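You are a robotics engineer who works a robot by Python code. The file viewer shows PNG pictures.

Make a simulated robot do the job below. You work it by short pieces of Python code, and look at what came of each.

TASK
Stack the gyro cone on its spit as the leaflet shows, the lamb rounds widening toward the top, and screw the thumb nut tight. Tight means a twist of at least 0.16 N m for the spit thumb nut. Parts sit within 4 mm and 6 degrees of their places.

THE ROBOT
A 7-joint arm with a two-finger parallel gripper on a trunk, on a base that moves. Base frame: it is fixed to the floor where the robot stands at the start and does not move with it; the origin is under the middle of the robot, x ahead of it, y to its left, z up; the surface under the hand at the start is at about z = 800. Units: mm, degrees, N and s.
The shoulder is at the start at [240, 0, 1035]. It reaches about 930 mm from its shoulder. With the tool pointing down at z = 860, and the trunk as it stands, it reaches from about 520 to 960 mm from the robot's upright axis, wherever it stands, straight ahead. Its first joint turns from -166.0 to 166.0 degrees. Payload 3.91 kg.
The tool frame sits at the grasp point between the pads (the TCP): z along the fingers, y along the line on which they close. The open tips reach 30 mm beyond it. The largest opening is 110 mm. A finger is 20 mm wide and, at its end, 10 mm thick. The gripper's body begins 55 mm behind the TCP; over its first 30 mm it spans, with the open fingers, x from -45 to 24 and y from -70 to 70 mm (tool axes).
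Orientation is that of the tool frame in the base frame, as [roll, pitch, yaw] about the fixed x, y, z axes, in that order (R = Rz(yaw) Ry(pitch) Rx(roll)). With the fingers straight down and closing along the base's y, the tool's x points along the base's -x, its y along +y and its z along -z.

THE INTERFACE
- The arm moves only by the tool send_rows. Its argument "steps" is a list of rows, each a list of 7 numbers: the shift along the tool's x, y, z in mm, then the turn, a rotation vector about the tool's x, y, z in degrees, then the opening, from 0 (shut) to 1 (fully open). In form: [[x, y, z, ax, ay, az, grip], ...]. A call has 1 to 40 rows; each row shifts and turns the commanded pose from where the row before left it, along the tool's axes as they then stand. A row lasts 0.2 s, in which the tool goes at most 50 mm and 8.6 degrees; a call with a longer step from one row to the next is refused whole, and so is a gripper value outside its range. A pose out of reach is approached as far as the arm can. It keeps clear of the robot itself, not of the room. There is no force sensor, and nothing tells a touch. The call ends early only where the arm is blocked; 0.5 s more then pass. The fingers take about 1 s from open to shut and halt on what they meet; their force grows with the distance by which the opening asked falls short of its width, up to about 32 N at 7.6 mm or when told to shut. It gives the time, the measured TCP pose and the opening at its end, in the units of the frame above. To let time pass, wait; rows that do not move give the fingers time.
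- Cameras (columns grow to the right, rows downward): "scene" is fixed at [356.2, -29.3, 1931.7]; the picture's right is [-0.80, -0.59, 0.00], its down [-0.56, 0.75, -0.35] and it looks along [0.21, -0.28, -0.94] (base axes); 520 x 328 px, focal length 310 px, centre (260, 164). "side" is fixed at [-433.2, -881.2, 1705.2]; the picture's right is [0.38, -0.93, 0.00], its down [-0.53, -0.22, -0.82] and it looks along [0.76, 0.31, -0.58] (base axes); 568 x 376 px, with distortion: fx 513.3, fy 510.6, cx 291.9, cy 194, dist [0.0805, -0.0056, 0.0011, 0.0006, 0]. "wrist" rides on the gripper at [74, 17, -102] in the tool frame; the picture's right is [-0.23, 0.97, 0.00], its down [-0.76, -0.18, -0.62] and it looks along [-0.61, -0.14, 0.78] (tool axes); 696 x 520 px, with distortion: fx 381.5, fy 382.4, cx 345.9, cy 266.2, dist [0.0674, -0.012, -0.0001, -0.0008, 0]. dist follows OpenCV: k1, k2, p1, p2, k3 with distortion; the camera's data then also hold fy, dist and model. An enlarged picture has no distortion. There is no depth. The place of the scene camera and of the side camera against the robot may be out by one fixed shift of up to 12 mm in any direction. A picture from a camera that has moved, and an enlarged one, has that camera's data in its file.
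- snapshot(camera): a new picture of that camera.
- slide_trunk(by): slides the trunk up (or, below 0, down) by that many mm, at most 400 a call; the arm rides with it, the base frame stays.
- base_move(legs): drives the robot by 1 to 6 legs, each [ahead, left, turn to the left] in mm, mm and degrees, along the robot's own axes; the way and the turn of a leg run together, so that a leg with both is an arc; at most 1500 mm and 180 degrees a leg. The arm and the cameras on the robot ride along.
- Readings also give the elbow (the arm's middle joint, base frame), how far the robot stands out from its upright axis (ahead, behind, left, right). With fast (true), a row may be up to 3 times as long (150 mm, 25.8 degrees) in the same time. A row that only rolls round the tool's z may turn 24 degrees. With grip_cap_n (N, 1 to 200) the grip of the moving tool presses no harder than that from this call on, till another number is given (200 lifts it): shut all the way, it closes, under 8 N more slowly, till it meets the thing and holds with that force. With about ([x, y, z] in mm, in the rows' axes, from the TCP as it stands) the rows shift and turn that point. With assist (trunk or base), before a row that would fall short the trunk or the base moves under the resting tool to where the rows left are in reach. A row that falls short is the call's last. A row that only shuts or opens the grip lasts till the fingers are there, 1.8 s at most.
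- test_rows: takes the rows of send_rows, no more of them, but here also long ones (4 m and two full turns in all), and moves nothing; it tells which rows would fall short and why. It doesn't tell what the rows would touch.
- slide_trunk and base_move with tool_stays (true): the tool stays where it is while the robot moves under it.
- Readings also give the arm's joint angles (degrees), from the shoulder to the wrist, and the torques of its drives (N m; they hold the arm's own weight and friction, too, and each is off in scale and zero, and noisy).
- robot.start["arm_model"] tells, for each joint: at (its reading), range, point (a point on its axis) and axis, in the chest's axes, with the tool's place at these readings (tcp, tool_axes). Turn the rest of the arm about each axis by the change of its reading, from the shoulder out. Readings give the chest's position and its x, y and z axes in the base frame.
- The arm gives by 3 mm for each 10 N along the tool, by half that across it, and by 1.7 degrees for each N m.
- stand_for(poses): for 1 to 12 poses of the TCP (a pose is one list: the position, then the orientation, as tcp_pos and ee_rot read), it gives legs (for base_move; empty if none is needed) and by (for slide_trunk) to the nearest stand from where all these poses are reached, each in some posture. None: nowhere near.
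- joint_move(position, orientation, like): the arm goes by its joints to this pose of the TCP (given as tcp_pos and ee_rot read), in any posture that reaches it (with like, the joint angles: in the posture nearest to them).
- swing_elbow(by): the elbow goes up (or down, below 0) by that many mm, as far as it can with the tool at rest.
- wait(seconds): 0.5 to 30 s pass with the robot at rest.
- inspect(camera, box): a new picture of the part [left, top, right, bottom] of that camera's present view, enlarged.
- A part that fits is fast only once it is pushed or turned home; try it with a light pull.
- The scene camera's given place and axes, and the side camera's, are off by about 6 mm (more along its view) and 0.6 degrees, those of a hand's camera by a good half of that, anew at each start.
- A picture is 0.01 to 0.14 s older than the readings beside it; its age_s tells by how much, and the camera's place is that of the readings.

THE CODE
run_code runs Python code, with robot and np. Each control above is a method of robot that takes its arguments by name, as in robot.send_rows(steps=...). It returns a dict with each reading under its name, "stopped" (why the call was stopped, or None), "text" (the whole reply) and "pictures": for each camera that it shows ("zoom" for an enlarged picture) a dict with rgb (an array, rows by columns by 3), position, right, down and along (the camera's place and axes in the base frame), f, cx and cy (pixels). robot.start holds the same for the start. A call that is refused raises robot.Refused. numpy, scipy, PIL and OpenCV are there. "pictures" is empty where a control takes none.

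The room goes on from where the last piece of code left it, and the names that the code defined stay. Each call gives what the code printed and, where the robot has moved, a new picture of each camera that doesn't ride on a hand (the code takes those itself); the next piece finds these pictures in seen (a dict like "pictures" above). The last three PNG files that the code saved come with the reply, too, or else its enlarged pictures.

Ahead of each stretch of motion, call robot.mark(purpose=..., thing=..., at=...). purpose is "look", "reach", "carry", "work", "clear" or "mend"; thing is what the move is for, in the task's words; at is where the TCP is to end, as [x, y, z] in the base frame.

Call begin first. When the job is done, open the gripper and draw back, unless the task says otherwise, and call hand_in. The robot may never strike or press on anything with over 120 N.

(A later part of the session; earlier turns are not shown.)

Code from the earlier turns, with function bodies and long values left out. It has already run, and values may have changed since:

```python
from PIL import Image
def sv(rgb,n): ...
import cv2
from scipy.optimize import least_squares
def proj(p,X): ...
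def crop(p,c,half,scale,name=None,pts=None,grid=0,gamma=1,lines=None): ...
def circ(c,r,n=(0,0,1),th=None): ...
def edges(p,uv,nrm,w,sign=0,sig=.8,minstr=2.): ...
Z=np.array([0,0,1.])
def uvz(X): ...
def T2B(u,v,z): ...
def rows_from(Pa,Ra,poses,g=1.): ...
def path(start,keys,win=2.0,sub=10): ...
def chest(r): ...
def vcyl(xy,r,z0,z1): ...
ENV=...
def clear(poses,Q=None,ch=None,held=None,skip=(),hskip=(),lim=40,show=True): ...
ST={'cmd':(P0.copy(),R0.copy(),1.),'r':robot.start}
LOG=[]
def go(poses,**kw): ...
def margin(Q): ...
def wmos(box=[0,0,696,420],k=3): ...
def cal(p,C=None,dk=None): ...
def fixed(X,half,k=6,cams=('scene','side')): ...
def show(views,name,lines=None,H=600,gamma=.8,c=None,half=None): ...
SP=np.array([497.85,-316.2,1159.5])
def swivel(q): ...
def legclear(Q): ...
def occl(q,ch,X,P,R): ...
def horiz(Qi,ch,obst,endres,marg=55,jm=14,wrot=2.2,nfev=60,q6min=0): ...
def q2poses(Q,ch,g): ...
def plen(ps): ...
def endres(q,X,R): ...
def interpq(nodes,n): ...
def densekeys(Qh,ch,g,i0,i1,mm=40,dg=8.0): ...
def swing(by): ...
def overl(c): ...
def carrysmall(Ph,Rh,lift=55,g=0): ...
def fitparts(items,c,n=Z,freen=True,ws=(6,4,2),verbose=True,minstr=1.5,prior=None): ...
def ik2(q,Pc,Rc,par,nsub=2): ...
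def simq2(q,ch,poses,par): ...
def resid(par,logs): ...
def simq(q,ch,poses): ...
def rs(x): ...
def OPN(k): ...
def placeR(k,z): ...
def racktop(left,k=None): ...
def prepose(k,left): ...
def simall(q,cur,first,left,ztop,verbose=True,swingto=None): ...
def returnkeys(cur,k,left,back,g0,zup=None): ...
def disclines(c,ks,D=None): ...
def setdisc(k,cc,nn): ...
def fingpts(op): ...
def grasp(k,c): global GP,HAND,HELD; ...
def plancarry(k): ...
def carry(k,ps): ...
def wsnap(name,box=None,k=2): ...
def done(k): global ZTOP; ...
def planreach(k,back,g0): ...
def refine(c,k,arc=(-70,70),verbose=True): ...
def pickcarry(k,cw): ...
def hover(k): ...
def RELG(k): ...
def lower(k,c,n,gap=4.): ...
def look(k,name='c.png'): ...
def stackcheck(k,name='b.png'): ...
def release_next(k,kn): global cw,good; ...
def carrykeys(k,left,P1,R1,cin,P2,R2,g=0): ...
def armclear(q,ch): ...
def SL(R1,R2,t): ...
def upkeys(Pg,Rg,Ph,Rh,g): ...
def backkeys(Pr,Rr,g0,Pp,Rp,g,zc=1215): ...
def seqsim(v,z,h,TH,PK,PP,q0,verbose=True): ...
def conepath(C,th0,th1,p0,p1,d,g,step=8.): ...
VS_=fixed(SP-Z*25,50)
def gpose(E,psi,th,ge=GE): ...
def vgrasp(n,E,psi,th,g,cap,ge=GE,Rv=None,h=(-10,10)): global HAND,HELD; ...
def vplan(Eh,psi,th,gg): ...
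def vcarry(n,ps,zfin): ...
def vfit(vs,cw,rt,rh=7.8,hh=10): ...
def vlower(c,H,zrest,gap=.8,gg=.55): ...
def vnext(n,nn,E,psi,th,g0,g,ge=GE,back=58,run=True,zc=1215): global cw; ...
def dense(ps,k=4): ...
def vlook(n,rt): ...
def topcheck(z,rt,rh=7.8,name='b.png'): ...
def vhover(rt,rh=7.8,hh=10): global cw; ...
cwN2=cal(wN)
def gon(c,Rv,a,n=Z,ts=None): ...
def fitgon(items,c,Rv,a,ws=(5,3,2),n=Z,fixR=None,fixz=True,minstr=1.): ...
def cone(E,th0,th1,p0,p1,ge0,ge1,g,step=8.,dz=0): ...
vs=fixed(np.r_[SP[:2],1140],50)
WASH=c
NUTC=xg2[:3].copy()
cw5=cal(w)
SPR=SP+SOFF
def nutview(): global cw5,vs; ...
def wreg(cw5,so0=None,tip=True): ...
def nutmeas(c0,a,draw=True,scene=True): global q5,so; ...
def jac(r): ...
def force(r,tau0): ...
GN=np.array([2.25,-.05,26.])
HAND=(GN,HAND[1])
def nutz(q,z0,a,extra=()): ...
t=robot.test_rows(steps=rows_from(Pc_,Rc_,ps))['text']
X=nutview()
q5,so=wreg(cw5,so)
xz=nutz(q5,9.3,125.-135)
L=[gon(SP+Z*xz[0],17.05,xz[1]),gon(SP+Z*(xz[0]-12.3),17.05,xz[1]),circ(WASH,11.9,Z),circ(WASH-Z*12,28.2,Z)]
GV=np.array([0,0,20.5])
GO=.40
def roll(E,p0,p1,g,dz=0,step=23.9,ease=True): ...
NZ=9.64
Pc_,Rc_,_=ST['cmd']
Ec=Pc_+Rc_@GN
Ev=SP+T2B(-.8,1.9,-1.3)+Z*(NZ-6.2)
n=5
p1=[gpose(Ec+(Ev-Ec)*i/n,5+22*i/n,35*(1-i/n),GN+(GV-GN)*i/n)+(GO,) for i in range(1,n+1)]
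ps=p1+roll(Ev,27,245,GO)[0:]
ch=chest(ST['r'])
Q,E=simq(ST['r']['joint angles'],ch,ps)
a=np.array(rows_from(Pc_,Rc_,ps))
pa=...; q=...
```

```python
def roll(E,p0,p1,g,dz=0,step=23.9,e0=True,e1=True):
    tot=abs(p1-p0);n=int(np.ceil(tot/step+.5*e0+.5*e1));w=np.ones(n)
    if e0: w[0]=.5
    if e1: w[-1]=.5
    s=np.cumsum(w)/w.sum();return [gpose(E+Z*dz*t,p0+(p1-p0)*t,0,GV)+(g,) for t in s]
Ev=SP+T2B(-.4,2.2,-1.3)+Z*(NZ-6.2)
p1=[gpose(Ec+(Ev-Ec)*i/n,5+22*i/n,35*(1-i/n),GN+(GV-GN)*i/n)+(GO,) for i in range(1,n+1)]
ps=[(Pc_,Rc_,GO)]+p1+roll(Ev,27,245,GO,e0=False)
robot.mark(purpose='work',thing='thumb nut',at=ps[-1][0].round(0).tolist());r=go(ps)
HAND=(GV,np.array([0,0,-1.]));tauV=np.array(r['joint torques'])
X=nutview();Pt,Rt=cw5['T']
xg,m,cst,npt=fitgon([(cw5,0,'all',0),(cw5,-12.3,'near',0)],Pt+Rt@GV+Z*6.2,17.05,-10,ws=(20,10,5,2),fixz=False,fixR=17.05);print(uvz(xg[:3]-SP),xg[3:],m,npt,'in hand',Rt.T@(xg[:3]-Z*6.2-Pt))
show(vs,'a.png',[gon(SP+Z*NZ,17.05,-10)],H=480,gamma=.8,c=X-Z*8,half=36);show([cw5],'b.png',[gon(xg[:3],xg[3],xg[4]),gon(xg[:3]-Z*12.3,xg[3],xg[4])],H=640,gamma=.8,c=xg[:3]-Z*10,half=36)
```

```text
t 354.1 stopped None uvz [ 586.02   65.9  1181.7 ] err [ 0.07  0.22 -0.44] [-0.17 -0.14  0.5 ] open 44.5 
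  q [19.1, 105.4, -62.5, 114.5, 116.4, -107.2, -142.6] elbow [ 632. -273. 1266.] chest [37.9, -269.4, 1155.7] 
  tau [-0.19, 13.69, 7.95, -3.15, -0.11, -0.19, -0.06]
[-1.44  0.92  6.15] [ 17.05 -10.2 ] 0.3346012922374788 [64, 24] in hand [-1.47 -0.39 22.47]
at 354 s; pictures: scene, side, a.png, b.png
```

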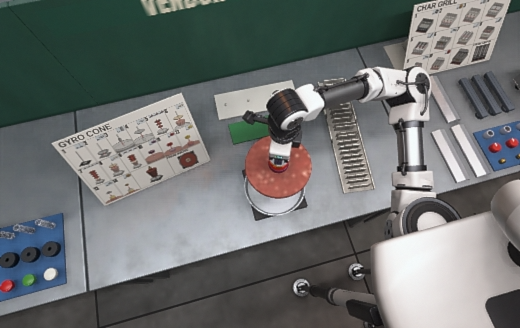

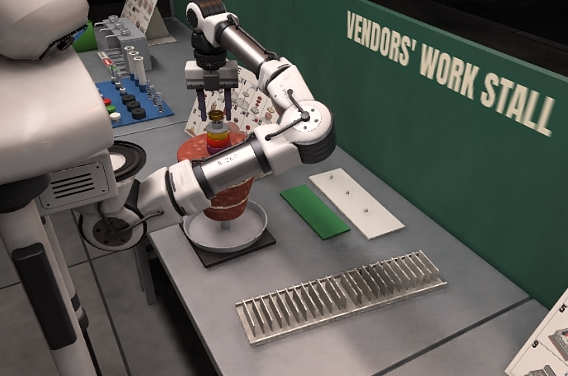

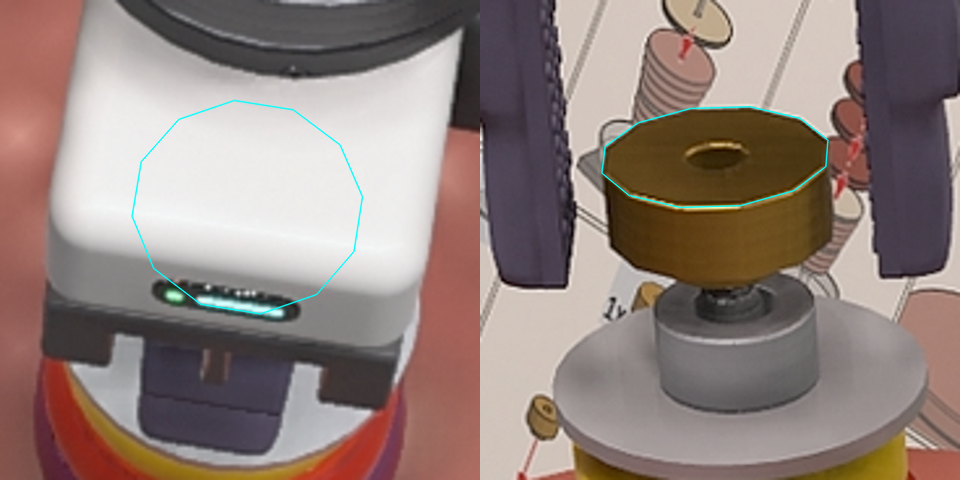

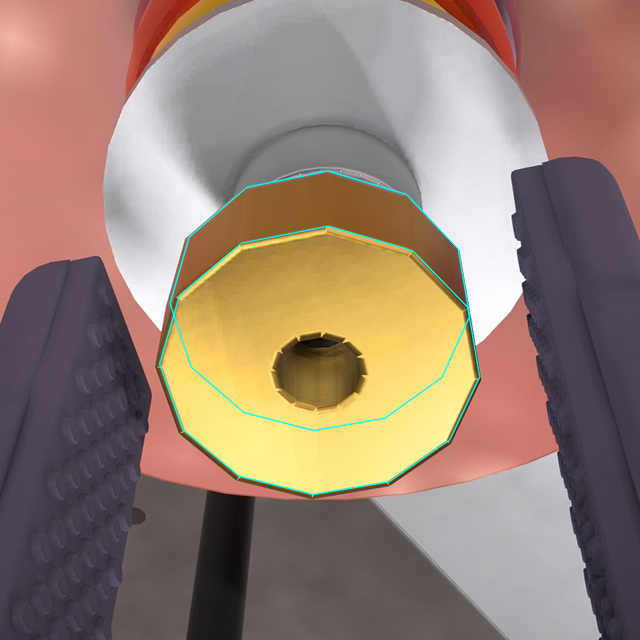

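```python
def sidez(z0,a):
    p=fixed(SP+Z*z0,30,cams=('side',))[0];ts=np.linspace(.12,.88,8);x=np.array([z0,a])
    for w in(4,2.5,1.5):
        data=[]
        for h,which in((0,'far'),(-12.3,'near')):
            X=gon(SP+Z*(x[0]+h),17.05,x[1],Z,ts);uv=proj(p,X);t=proj(p,gon(SP+Z*(x[0]+h),17.05,x[1],Z,ts+.01))-uv;t/=np.linalg.norm(t,axis=1)[:,None];nr=np.c_[t[:,1],-t[:,0]];nr*=np.sign(((uv-proj(p,SP+Z*(x[0]+h)))*nr).sum(1))[:,None]
            off,ok,_=edges(p,uv,nr,w,0,minstr=2.);v=(p['position']-SP)*[1,1,0];cs=(X-SP)@v/np.linalg.norm(v)/17;ok&=(cs>.3) if which=='near' else (cs<-.3);data.append((h,ok,(uv+off[:,None]*nr)[ok],nr[ok]))
        s=least_squares(lambda y:np.concatenate([np.sum((proj(p,gon(SP+Z*(y[0]+h),17.05,y[1],Z,ts)[ok])-e)*nr,1) for h,ok,e,nr in data]+[[(y[1]-a)*.05]]),x,loss='cauchy',f_scale=.4);x=s.x
    print('side: nut z %.2f angle %.1f med %.2f'%(x[0],x[1],np.median(np.abs(s.fun))),[int(d[1].sum()) for d in data]);return x,p
xs,p=sidez(NZ,-10);NZ0=xs[0]
Pc_,Rc_,_=ST['cmd'];ps=[(Pc_,Rc_,0.)]+roll(Ev,245,-65,0.,dz=-1.25*310/360)
robot.mark(purpose='work',thing='thumb nut',at=ps[-1][0].round(0).tolist());r=go(ps,grip_cap_n=12);Ev=Ev-Z*1.25*310/360;TURN=135+310
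print('force',force(r,tauV))
w=wmos([230,100,480,380],4);cw5=cal(w);Pt,Rt=cw5['T'];X=Pt+Rt@GV
xg,m,cst,npt=fitgon([(cw5,0,'far',0),(cw5,-12.3,'near',0)],X+Z*6.2,17.05,125-TURN,ws=(12,6,3,2),fixz=False,fixR=17.05);print(xg[3:],m,npt,'in hand',Rt.T@(xg[:3]-Z*6.2-Pt))
show([cw5],'b.png',[gon(xg[:3],xg[3],xg[4]),gon(xg[:3]-Z*12.3,xg[3],xg[4])],H=560,gamma=.8,c=xg[:3]-Z*10,half=36)
vs=fixed(SP,40,cams=('side',));show(vs,'a.png',[gon(SP+Z*(NZ-1.08),17.05,125-TURN)],H=480,gamma=.8,c=SP-Z*5,half=38)
```

```text
side: nut z 9.72 angle -7.2 med 0.24 [39, 34]
t 358.5 stopped None uvz [ 586.14   65.75 1182.4 ] err [0.19 0.06 1.34] [-0.05 -0.13  0.  ] open 32.7 
  q [24.8, 117.2, -68.8, 114.5, 123.5, -96.0, 161.3] elbow [ 597. -291. 1329.] chest [37.7, -269.6, 1153.7] 
  tau [-0.68, 12.6, 7.11, -4.13, -0.05, 0.49, 0.01]
force [-0.    2.9  -1.16]
[  17.05 -319.87] 0.11358551254742383 [41, 24] in hand [-0.04 -0.07 20.75]
at 359 s; pictures: scene, side, b.png, a.png
```

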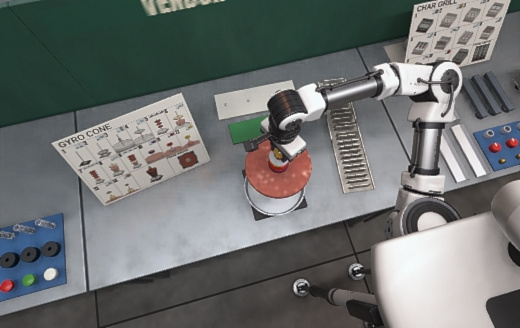

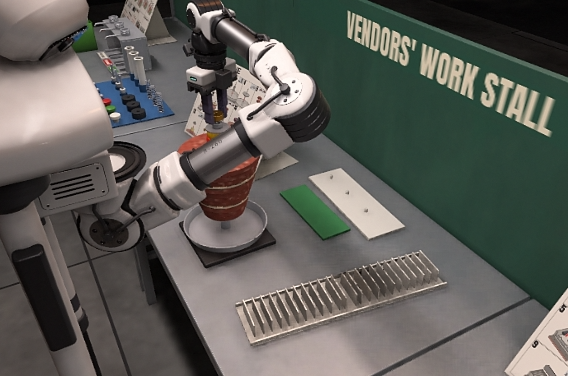

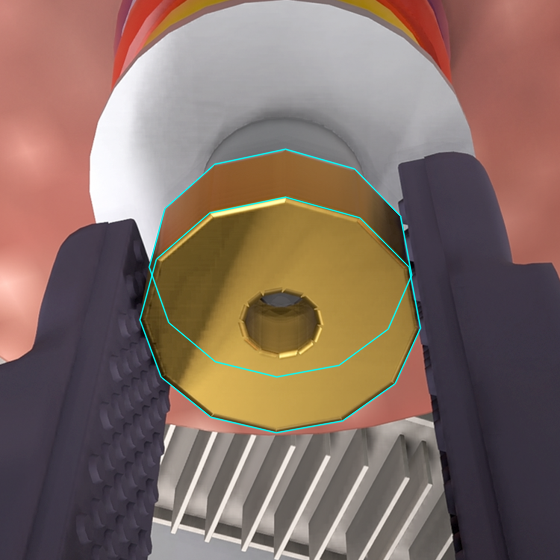

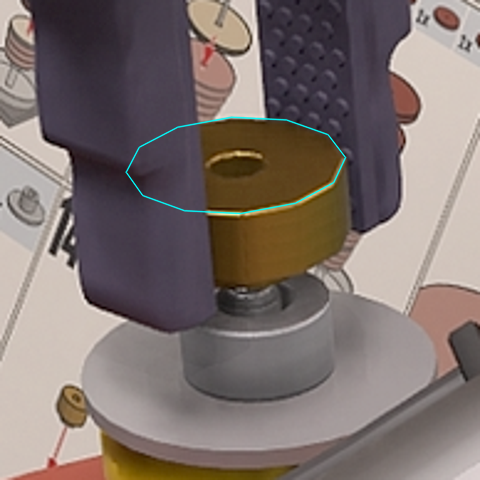

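```python
PSI_=-65.
def stroke(p1=-65.,p0=265.,step=23.9):
    global Ev,TURN,PSI_
    Pc_,Rc_,_=ST['cmd'];back=roll(Ev,PSI_,p0,GO);dz=-1.25*(p0-p1)/360
    assert abs((p0-PSI_+15)%30-15)<1
    ps=[(Pc_,Rc_,GO)]+back+[back[-1][:2]+(0.,)]+roll(Ev,p0,p1,0.,dz=dz,step=step)
    robot.mark(purpose='work',thing='thumb nut',at=ps[-1][0].round(0).tolist());r=go(ps);assert not r['stopped'];Ev=Ev+Z*dz;TURN+=p0-p1;PSI_=p1;return r
def nutcheck():
    global cw5
    zexp=10.1-1.25*TURN/360;print('turned',TURN,'expected z %.2f'%zexp,'force',force(ST['r'],tauV))
    w=wmos([230,100,480,380],4);cw5=cal(w);Pt,Rt=cw5['T'];X=Pt+Rt@GV
    xg,m,cst,npt=fitgon([(cw5,0,'far',0),(cw5,-12.3,'near',0)],X+Z*6.2,17.05,125-TURN,ws=(12,6,3,2),fixz=False,fixR=17.05);print('lag %.1f'%(xg[4]-125+TURN),round(m,2),npt,'in hand',Rt.T@(xg[:3]-Z*6.2-Pt))
    xs,p=sidez(zexp,xg[4])
    show([cw5,p],'a.png',None,H=480,gamma=.8,c=SP+Z*(zexp-12),half=36)
    im=np.array(Image.open('a.png'));show([p],'a.png',[gon(SP+Z*zexp,17.05,xg[4]),gon(SP+Z*(zexp-12.3),17.05,xg[4])],H=480,gamma=.8,c=SP+Z*(zexp-12),half=30);sv(np.hstack([im,np.array(Image.open('a.png'))]),'a.png');return xg,xs
Ev=Ev+Z*.3
r=stroke();xg,xs=nutcheck()
```

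```text
t 367.2 stopped None uvz [ 586.97   66.15 1181.  ] err [1.02 0.47 0.78] [ 0.04 -0.09  0.1 ] open 32.7 
  q [25.0, 117.6, -69.0, 114.5, 123.7, -95.5, 161.0] elbow [ 592. -291. 1332.] chest [38.1, -269.4, 1153.3] 
  tau [0.55, 12.1, 6.64, -3.79, 0.02, -0.04, -0.03]
turned 775.0 expected z 7.41 force [ 0.11  0.38 -1.88]
lag 0.3 0.08 [41, 23] in hand [-0.77 -0.04 21.19]
side: nut z 7.42 angle -651.4 med 0.27 [25, 19]
at 367 s; pictures: scene, side, a.png
```

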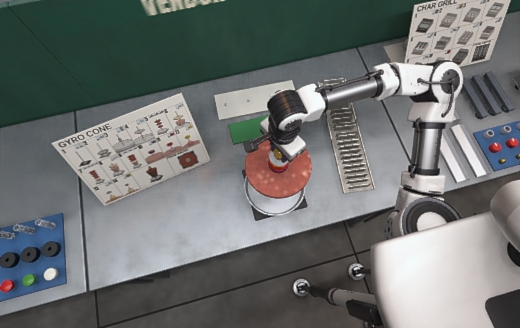

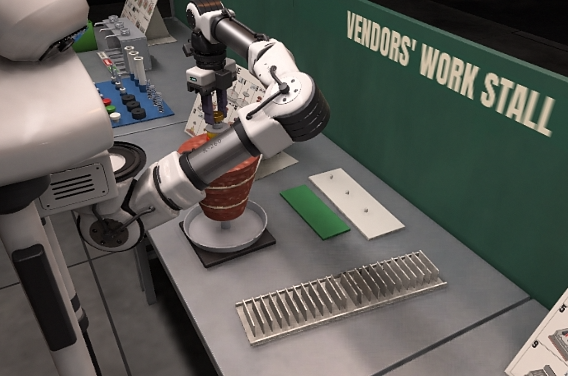

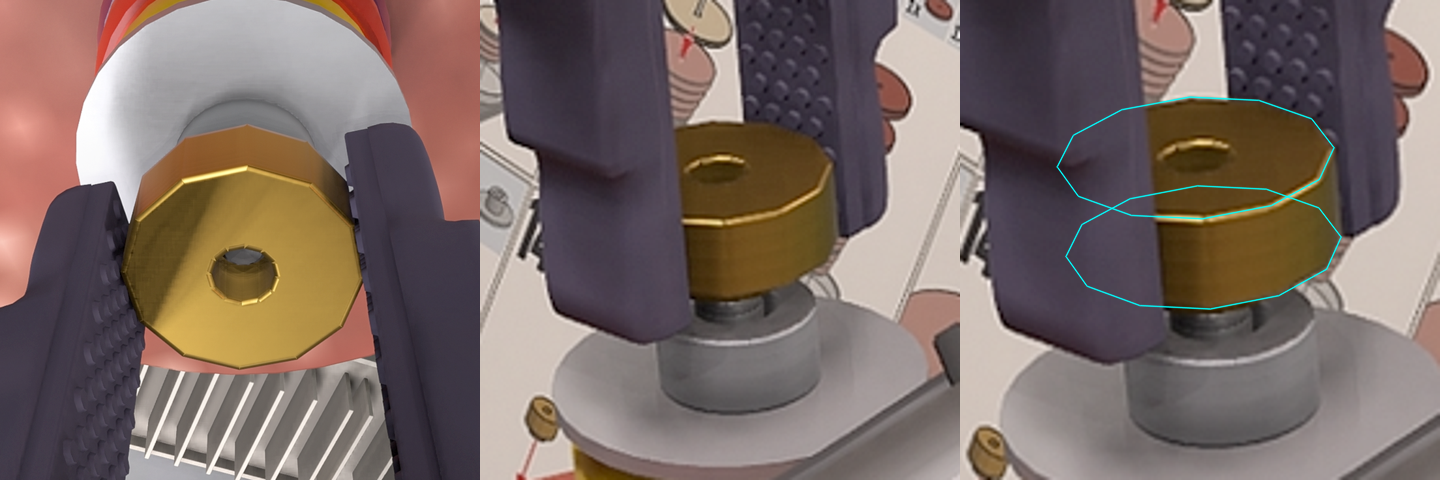

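```python
for i in range(2):
    r=stroke();xg,xs=nutcheck()
    if abs(xs[0]-(10.1-1.25*TURN/360))>.3 or abs(r['joint torques'][6])>.2 or abs(xg[4]-125+TURN)>2: print('change');break
```

```text
t 375.6 stopped None uvz [ 585.75   64.79 1178.8 ] err [-0.2  -0.89 -0.27] [-0.18  0.14  0.1 ] open 32.7 
  q [24.5, 116.8, -69.0, 114.4, 123.3, -96.2, 161.4] elbow [ 599. -290. 1326.] chest [36.7, -270.2, 1153.1] 
  tau [-1.18, 12.84, 7.57, -5.78, -0.53, 1.31, -0.07]
turned 1105.0 expected z 6.26 force [1.95 6.74 0.82]
lag 0.1 0.21 [41, 27] in hand [-0.29 -0.21 21.15]
side: nut z 6.21 angle -976.9 med 0.28 [24, 21]
t 384.3 stopped None uvz [ 586.2    65.67 1178.  ] err [ 0.25 -0.01  0.07] [-0.09  0.18  0.4 ] open 33.1 
  q [24.6, 116.1, -68.6, 114.8, 122.8, -96.4, 161.4] elbow [ 600. -292. 1326.] chest [37.2, -269.1, 1153.5] 
  tau [0.38, 13.02, 8.49, -5.38, -0.17, 0.14, 0.23]
turned 1435.0 expected z 5.12 force [0.88 1.31 4.23]
lag 5.0 0.08 [41, 23] in hand [ 0.33 -0.06 20.85]
side: nut z 5.13 angle -1302.7 med 0.24 [25, 23]
change
at 384 s; pictures: scene, side, a.png
```

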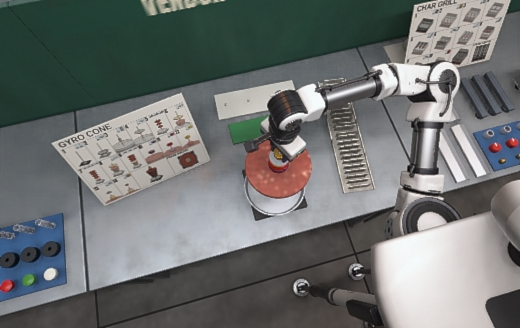

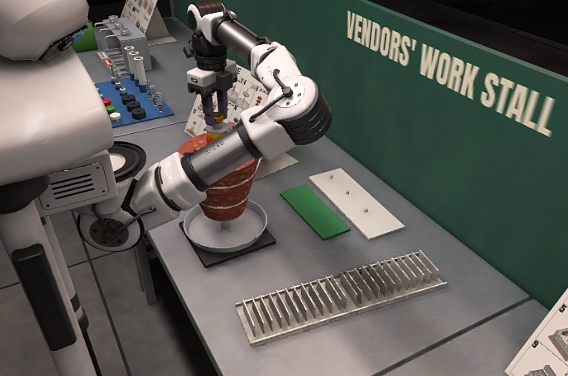

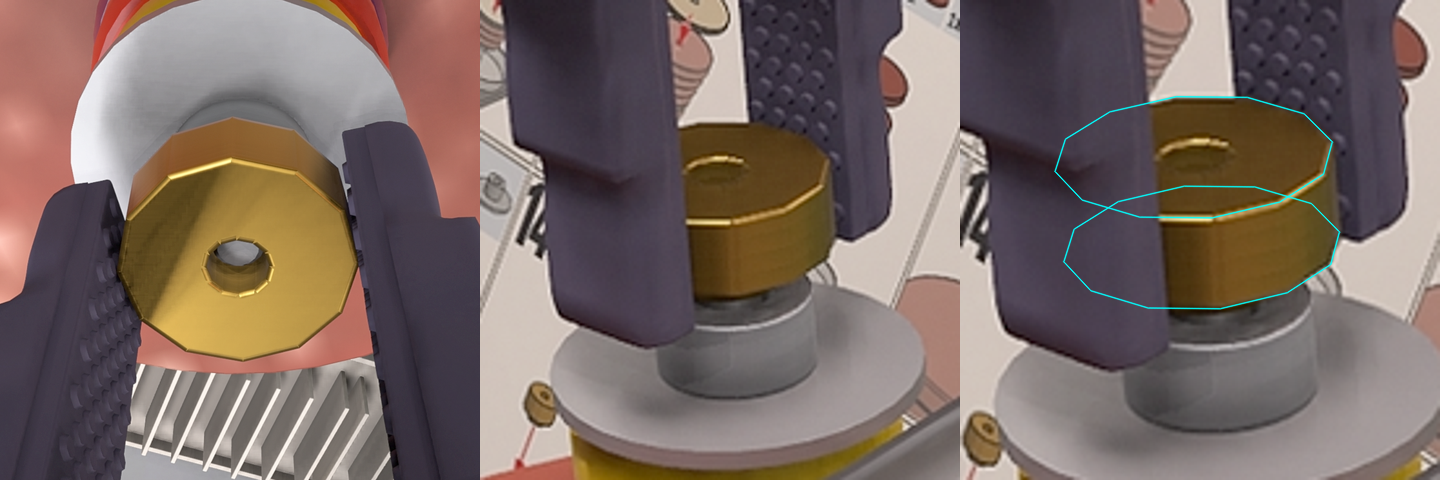

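```python
base7=[rr['joint torques'][6] for _,pp,rr in LOG[-14:-1]];print('j7 before',base7)
a_before=xg[4];Pc_,Rc_,_=ST['cmd']
ps=[gpose(Ev,-65-d,0,GV)+(0.,) for d in(1.5,3,4.5)]
robot.mark(purpose='work',thing='thumb nut',at=ps[-1][0].round(0).tolist());r=go(ps,grip_cap_n=16);PSI_=-69.5
xg,xs=nutcheck();print('nut turned a further %.1f of 4.5 deg'%(a_before-xg[4]))
```

```text
j7 before [-0.06, -0.05, -0.01, -0.1, 0.11, -0.13, -0.08, -0.1, 0.13, -0.06, 0.01, -0.03, -0.07]
t 385.1 stopped None uvz [ 584.94   65.81 1179.1 ] err [-1.01  0.13  1.17] [-0.16  0.15  0.7 ] open 33.2 
  q [24.7, 117.0, -69.3, 114.7, 123.3, -95.7, 165.3] elbow [ 597. -291. 1330.] chest [36.7, -269.1, 1153.6] 
  tau [-0.07, 11.81, 6.39, -5.29, -0.14, 0.52, 0.21]
turned 1435.0 expected z 5.12 force [ 0.94  3.   -0.81]
lag 3.3 0.2 [42, 24] in hand [-0.96 -0.13 21.59]
side: nut z 5.13 angle -1304.2 med 0.25 [27, 25]
nut turned a further 1.7 of 4.5 deg
at 385 s; pictures: scene, side, a.png
```

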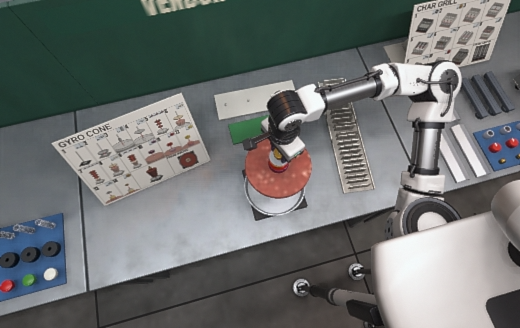

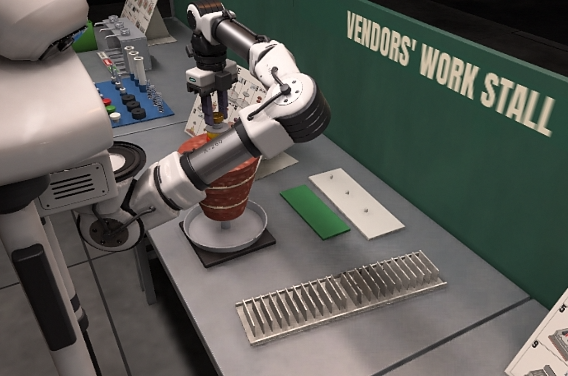

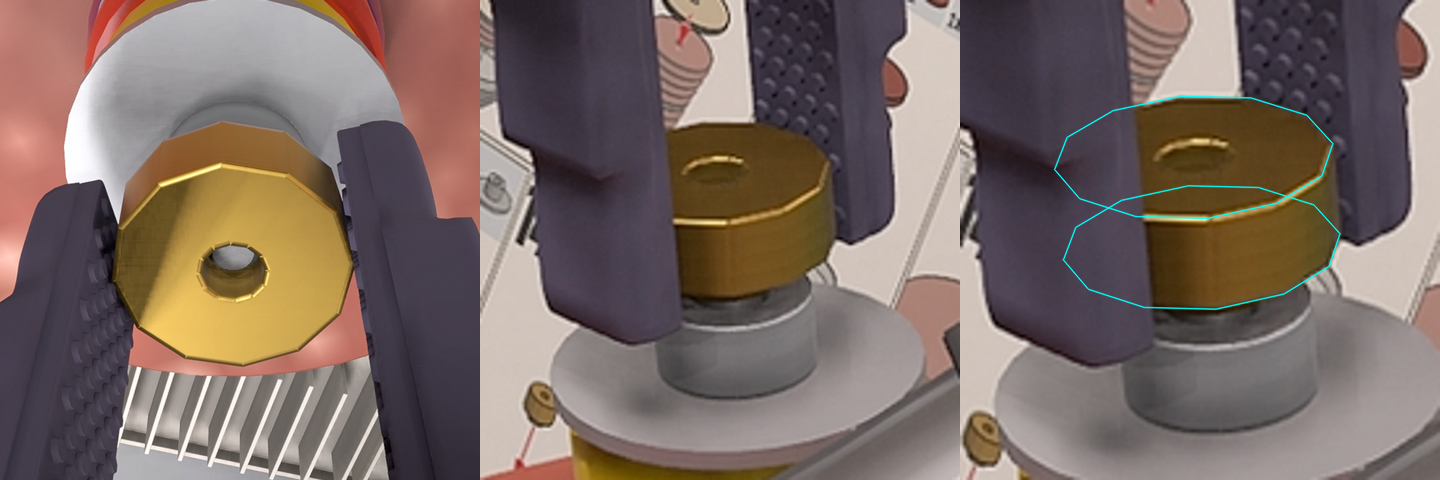

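```python
a_before=xg[4]
ps=[gpose(Ev,-69.5-d,0,GV)+(0.,) for d in(0.3,1.5,2.8,4.)];t=robot.test_rows(steps=rows_from(*ST['cmd'][:2],ps))['text'];print(t)
robot.mark(purpose='work',thing='thumb nut',at=ps[-1][0].round(0).tolist());r=go(ps,grip_cap_n=28);PSI_=-73.5
xg,xs=nutcheck();print('nut turned a further %.1f of 4 deg'%(a_before-xg[4]))
```

```text
every row is in reach
t 386.1 stopped None uvz [ 585.1    65.93 1179.1 ] err [-0.85  0.25  1.17] [-0.15  0.16  1.  ] open 32.9 
  q [24.9, 117.7, -69.7, 114.6, 123.8, -95.1, 168.5] elbow [ 597. -290. 1333.] chest [37.6, -268.9, 1153.9] 
  tau [1.11, 12.01, 6.9, -5.86, -0.79, 0.44, 0.27]
turned 1435.0 expected z 5.12 force [3.77 2.79 0.4 ]
lag -0.0 0.21 [41, 26] in hand [-1.02 -0.22 21.59]
side: nut z 5.12 angle -1308.0 med 0.28 [27, 25]
nut turned a further 3.3 of 4 deg
at 386 s; pictures: scene, side, a.png
```

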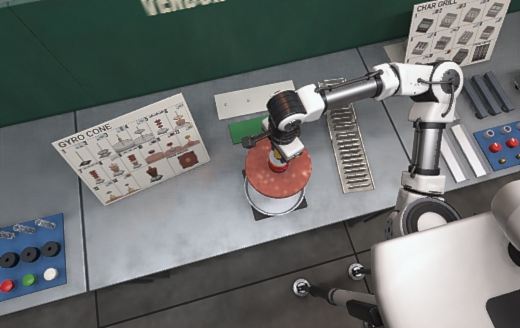

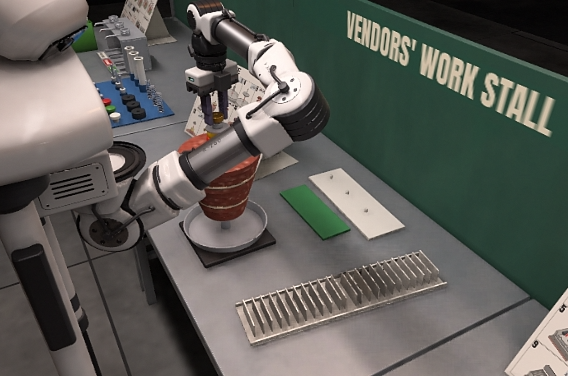

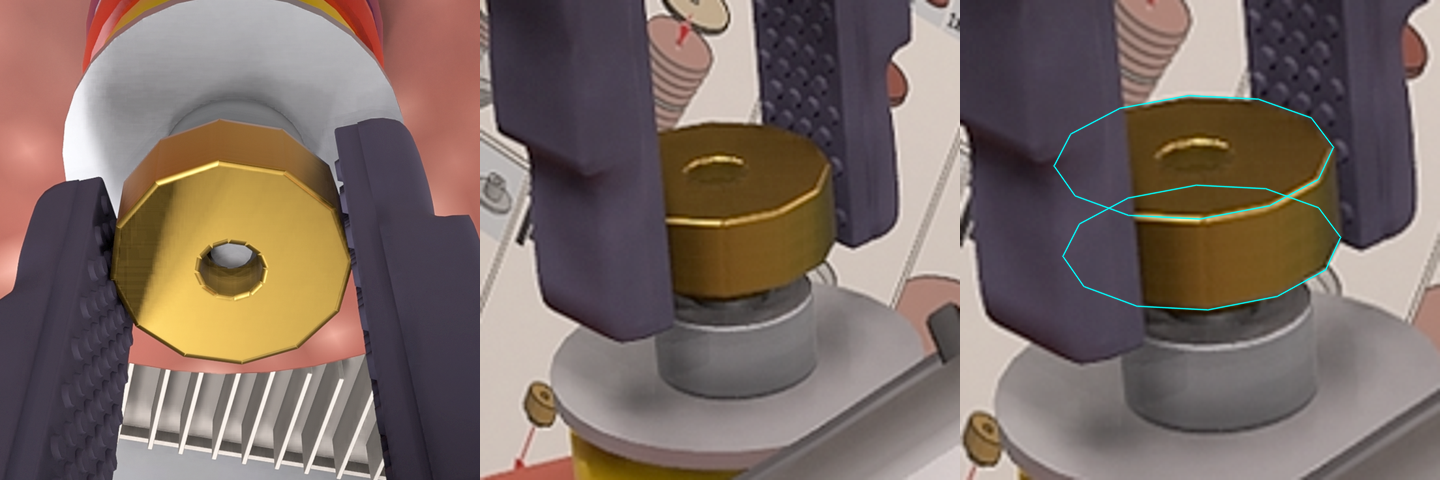

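```python
p=VS_[1];cc=proj(p,SP-Z*9)[0];ims=[]
ims.append(crop(p,cc,(32,42),8,gamma=1.3))
ims.append(crop(p,cc,(32,42),8,lines=[proj(p,circ(SP-Z*11.9,4.1,Z)),proj(p,circ(SP-Z*14.7,5,Z)),proj(p,circ(SP,3.3,Z))],gamma=1.3))
sv(np.hstack(ims),'a.png')
xq,m,_,npt=fitgon([(cwN2,0,'far',0),(cwN2,-12.3,'near',0)],NUTC,17.05,21.9,ws=(10,5,3,2));print(xq,m,npt)
L=[gon(xq[:3],17.05,xq[4]),gon(xq[:3]-Z*12.3,17.05,xq[4]),circ(xq[:3]-Z*17,10,Z)]
show([cwN2],'b.png',L,H=700,gamma=.5,c=xq[:3]-Z*10,half=24)
vs=fixed(np.r_[SP[:2],1000],150);show(vs,'c.png',None,H=560,gamma=.85)
```

```text
[ 900.02 -498.13  826.     17.26   22.1 ] 0.036344166210188045 [22, 22]
at 386 s; pictures: a.png, b.png, c.png
```

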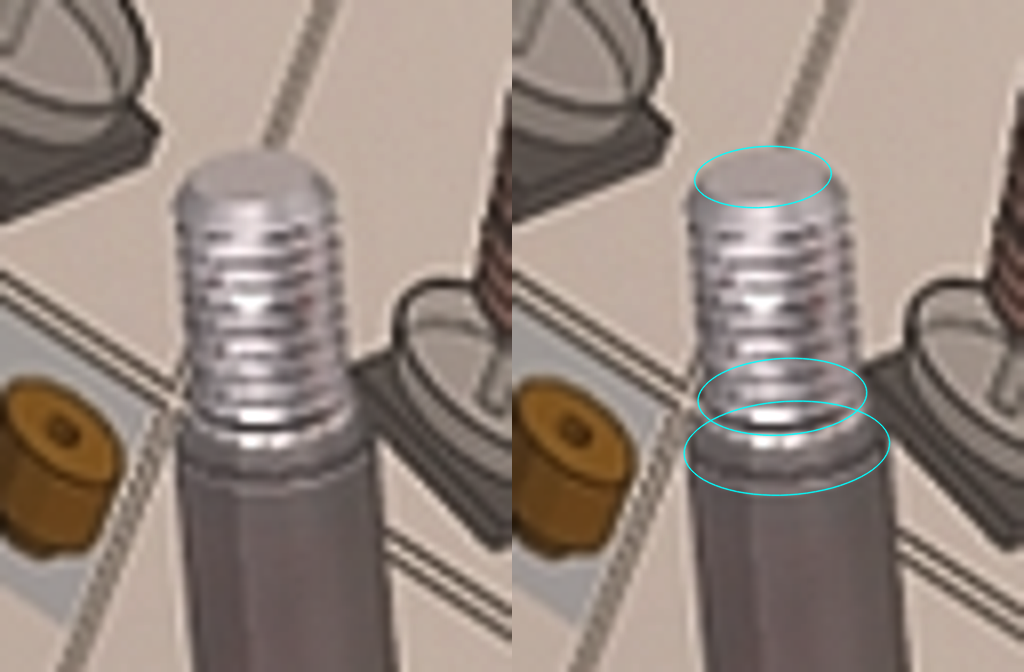

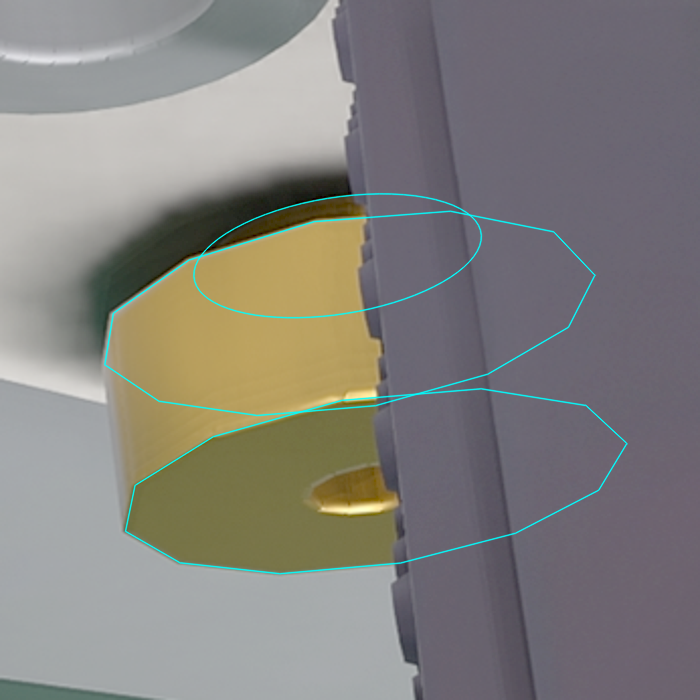

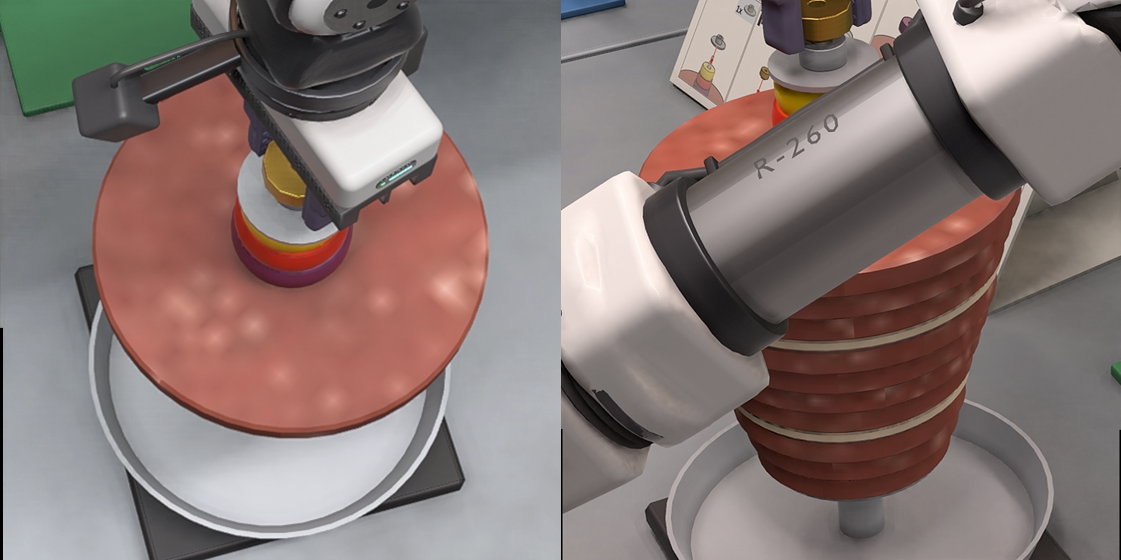

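```python
ENV['nut']=vcyl(SPR,17,1147,1165)
Pc_,Rc_,_=ST['cmd'];P2,R2=gpose(SPR+T2B(15,-70,42),-45,8,GV);P3,R3=gpose(SPR+T2B(45,-215,25),5,15,GV)
ps=path((Pc_,Rc_,.48),[(Pc_+Z*34,Rc_,.48,14,7),(P2,R2,.7,30,7.8),(P3,R3,1.,36,7.8)],win=2.5)
ch=chest(ST['r']);Q,E=simq(ST['r']['joint angles'],ch,ps);rows=rows_from(Pc_,Rc_,ps);a=np.array(rows)
print(len(ps),'max %.1f %.1f'%(np.linalg.norm(a[:,:3],axis=1).max(),np.linalg.norm(a[:,3:6],axis=1).max()),E.max().round(1),margin(Q).round(0),Q[-1].round(0),int(swivel(Q[-1])),'leg',int(legclear(Q)),occl(Q[-1],ch,SP,P3,R3))
b=clear(dense(ps),lim=30);clear(ps,Q,ch,lim=80,skip=('top','top2','top3','top4','spit'));t=robot.test_rows(steps=rows)['text'];print(t)
assert t=='every row is in reach' and E.max()<1 and min(v[0] for v in b.values())>7
robot.mark(purpose='clear',thing='thumb nut',at=P3.round(0).tolist());r=go([(Pc_,Rc_,.48)]);xs1,_=sidez(5.12,xg[4])
r=go(ps);xs2,p=sidez(5.12,xg[4])
vs=fixed(np.r_[SP[:2],985],200,k=4);show(vs,'a.png',None,H=760,gamma=.85)
vs=fixed(np.r_[SP[:2],1125],55);show(vs,'b.png',None,H=560,gamma=.8,c=np.r_[SP[:2],1120],half=62)
```

```text
16 max 21.9 7.3 0.1 [100.   7.  78.  18.  40.   8.   2.] [  64.  107.  -52.  129.  115. -101.   68.] -88 leg 86 [170, 4]
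  clear: fing-nut 9@6, fing-top4 15@0, fing-top3 18@0, fing-top2 21@0, fing-spit 21@0
  clear: fing-nut 9@0, body-nut 71@0
every row is in reach
t 387.0 stopped None uvz [ 588.13   65.67 1177.5 ] err [ 2.17 -0.02 -0.43] [-0.1  -0.03  0.1 ] open 52.7 
  q [25.1, 117.8, -69.7, 114.6, 123.8, -95.0, 169.1] elbow [ 595. -293. 1333.] chest [38.0, -269.0, 1153.8] 
  tau [-0.02, 12.28, 7.48, -4.4, 0.0, -0.05, -0.05]
side: nut z 5.10 angle -1307.5 med 0.20 [37, 37]
t 390.6 stopped None uvz [ 625.99 -147.99 1203.  ] err [ 0.13  1.59 -0.  ] [ 0.21 -0.18 -0.05] open 110.0 
  q [62.9, 106.0, -50.9, 129.5, 114.0, -101.9, 69.2] elbow [ 474. -477. 1272.] chest [37.2, -269.0, 1154.1] 
  tau [-0.51, 11.85, 5.74, -4.79, -0.19, -0.04, -0.03]
side: nut z 5.22 angle -1311.5 med 0.15 [19, 38]
at 391 s; pictures: scene, side, a.png, b.png
```

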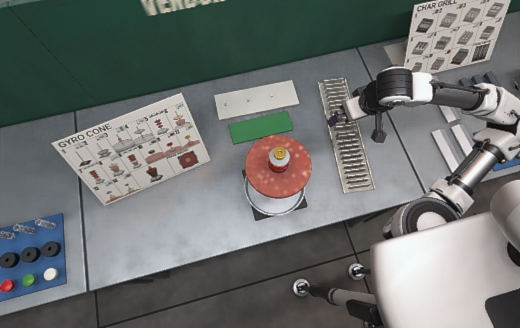

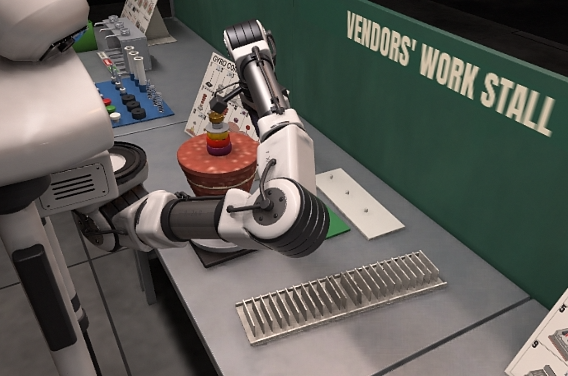

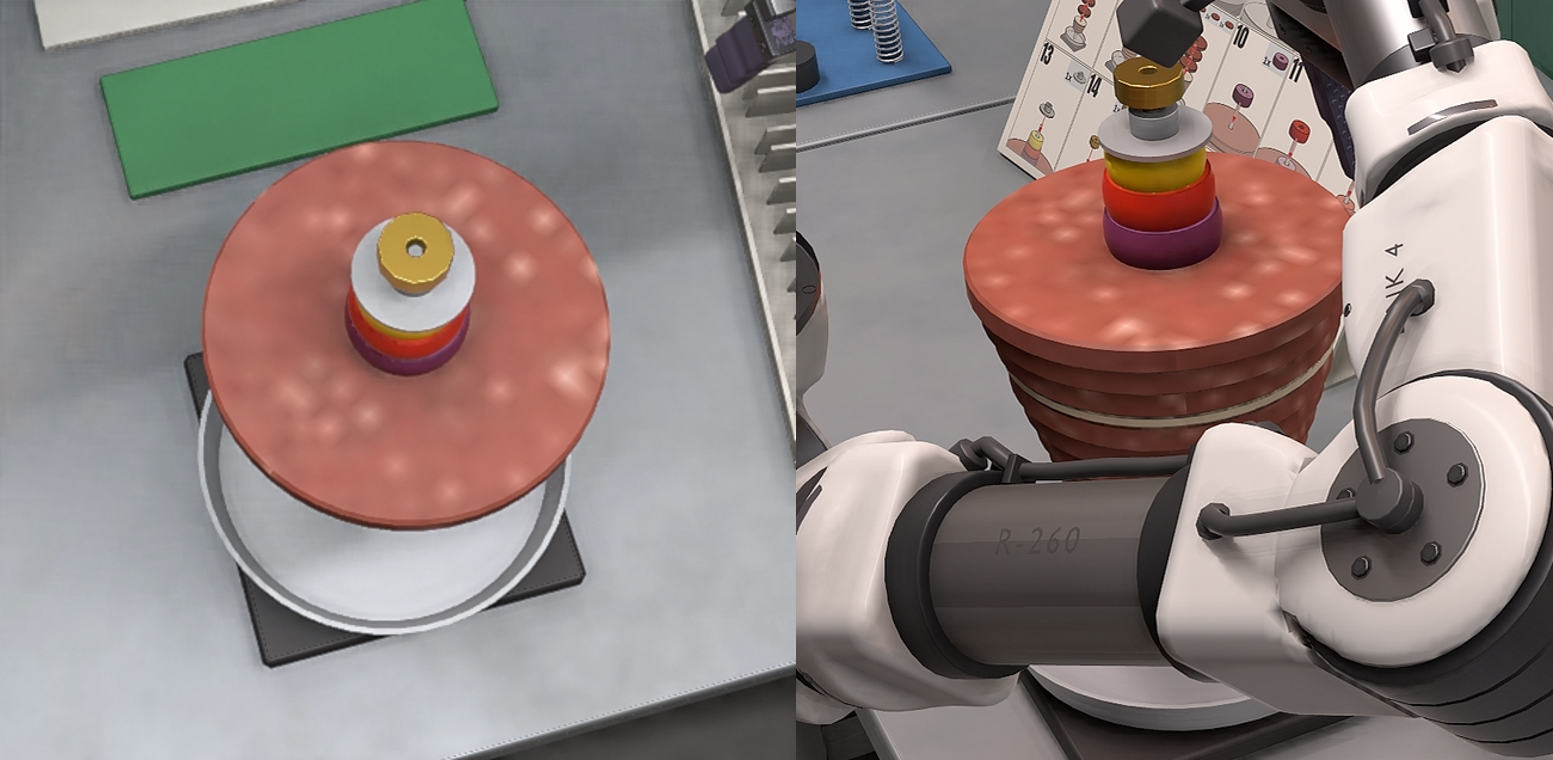

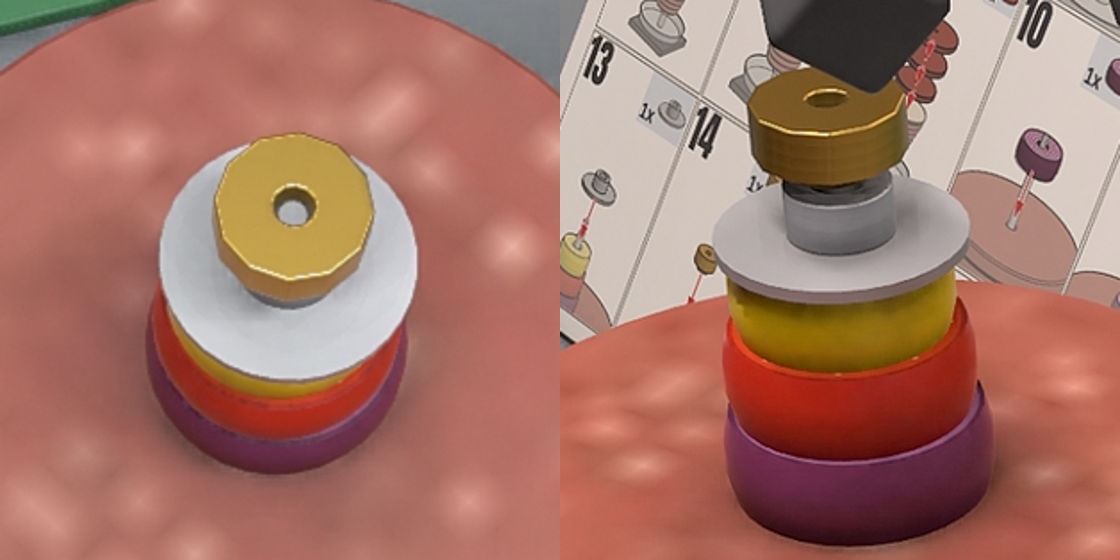

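```python
x1,m,_,npt=fitgon([(vs[0],0,'all',-.15)],SP+Z*5.1,17.05,xg[4],ws=(3,2,1.5));print('nut',uvz(x1[:3]-SP),'angle now %.1f, when let go %.1f'%(x1[4],xg[4]))
s0=np.asarray(robot.start['pictures']['scene']['rgb']).astype(np.uint8);s1=np.asarray(robot.snapshot(camera='scene')['pictures']['scene']['rgb']).astype(np.uint8)
d0=np.asarray(robot.start['pictures']['side']['rgb']).astype(np.uint8);d1=np.asarray(robot.snapshot(camera='side')['pictures']['side']['rgb']).astype(np.uint8)
sv(cv2.resize(np.hstack([s0,s1]),None,fx=1.6,fy=1.6,interpolation=cv2.INTER_CUBIC),'a.png');sv(cv2.resize(np.hstack([d0,d1]),None,fx=1.5,fy=1.5,interpolation=cv2.INTER_CUBIC),'b.png')
```

```text
nut [-0.26  0.01  5.1 ] angle now -1310.4, when let go -1310.0
at 391 s; pictures: a.png, b.png
```

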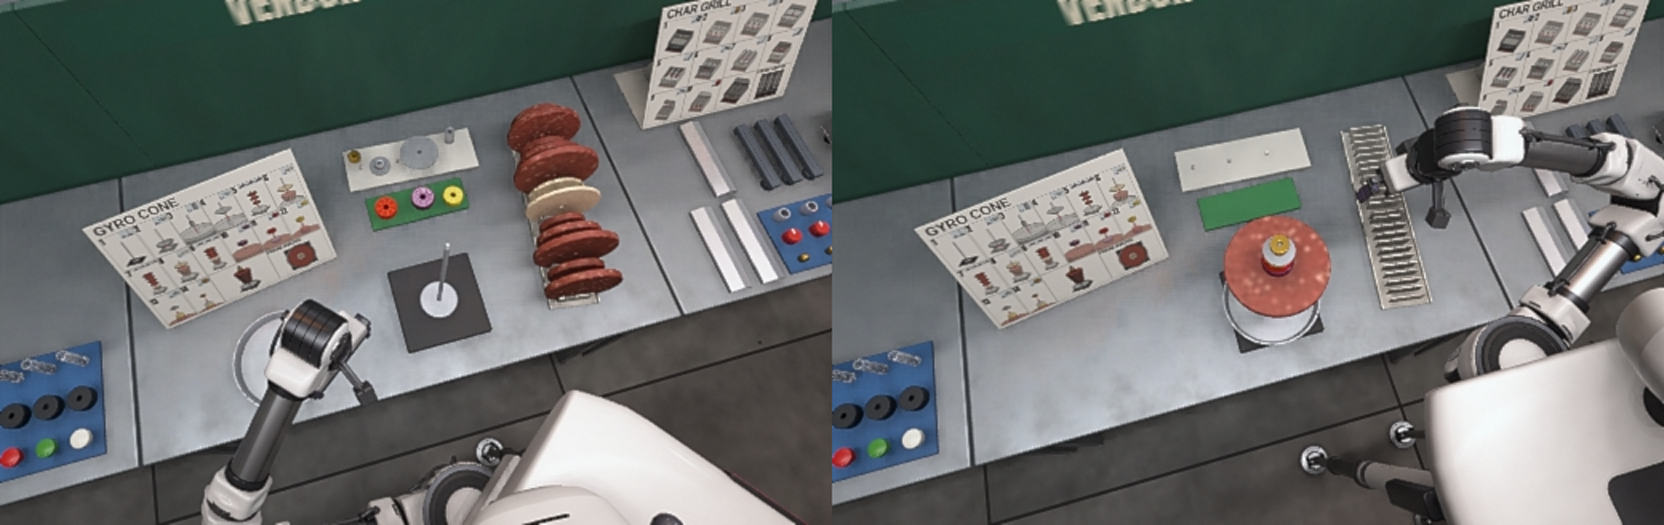

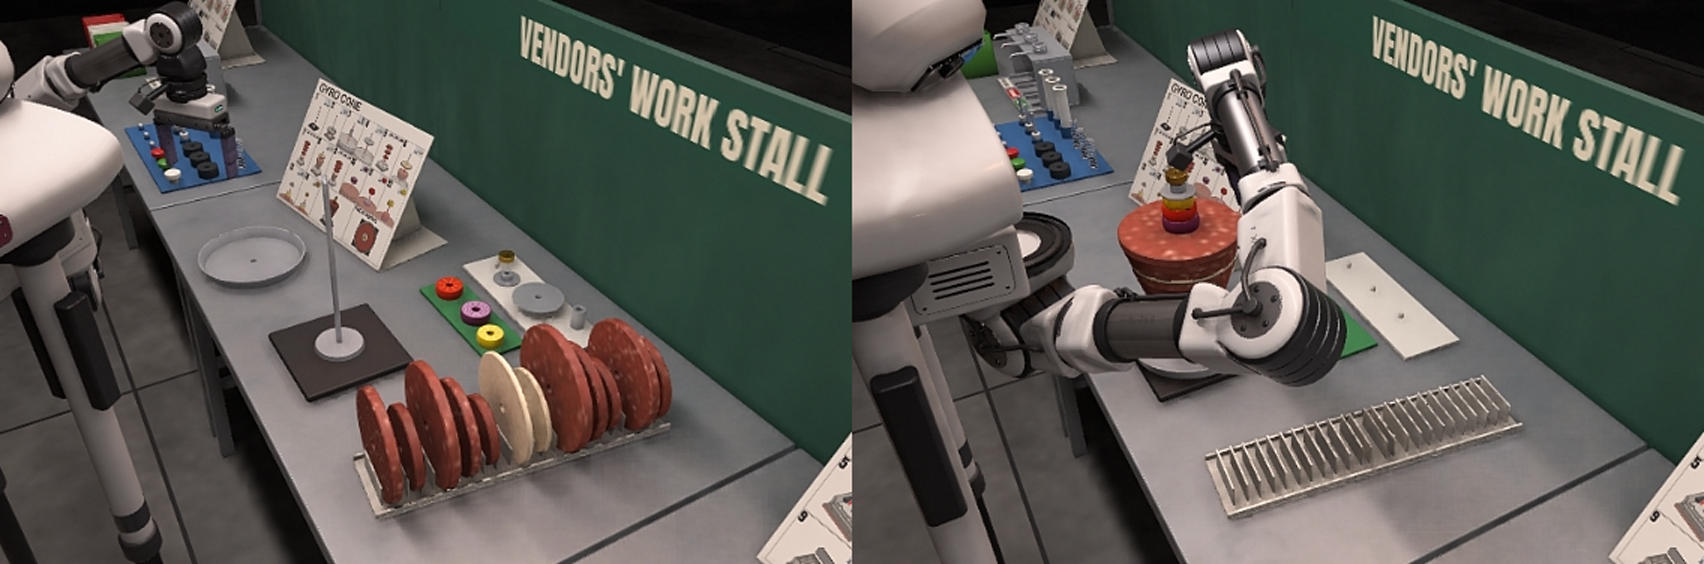

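Request:
hand_in()

```text
Handed in.
```

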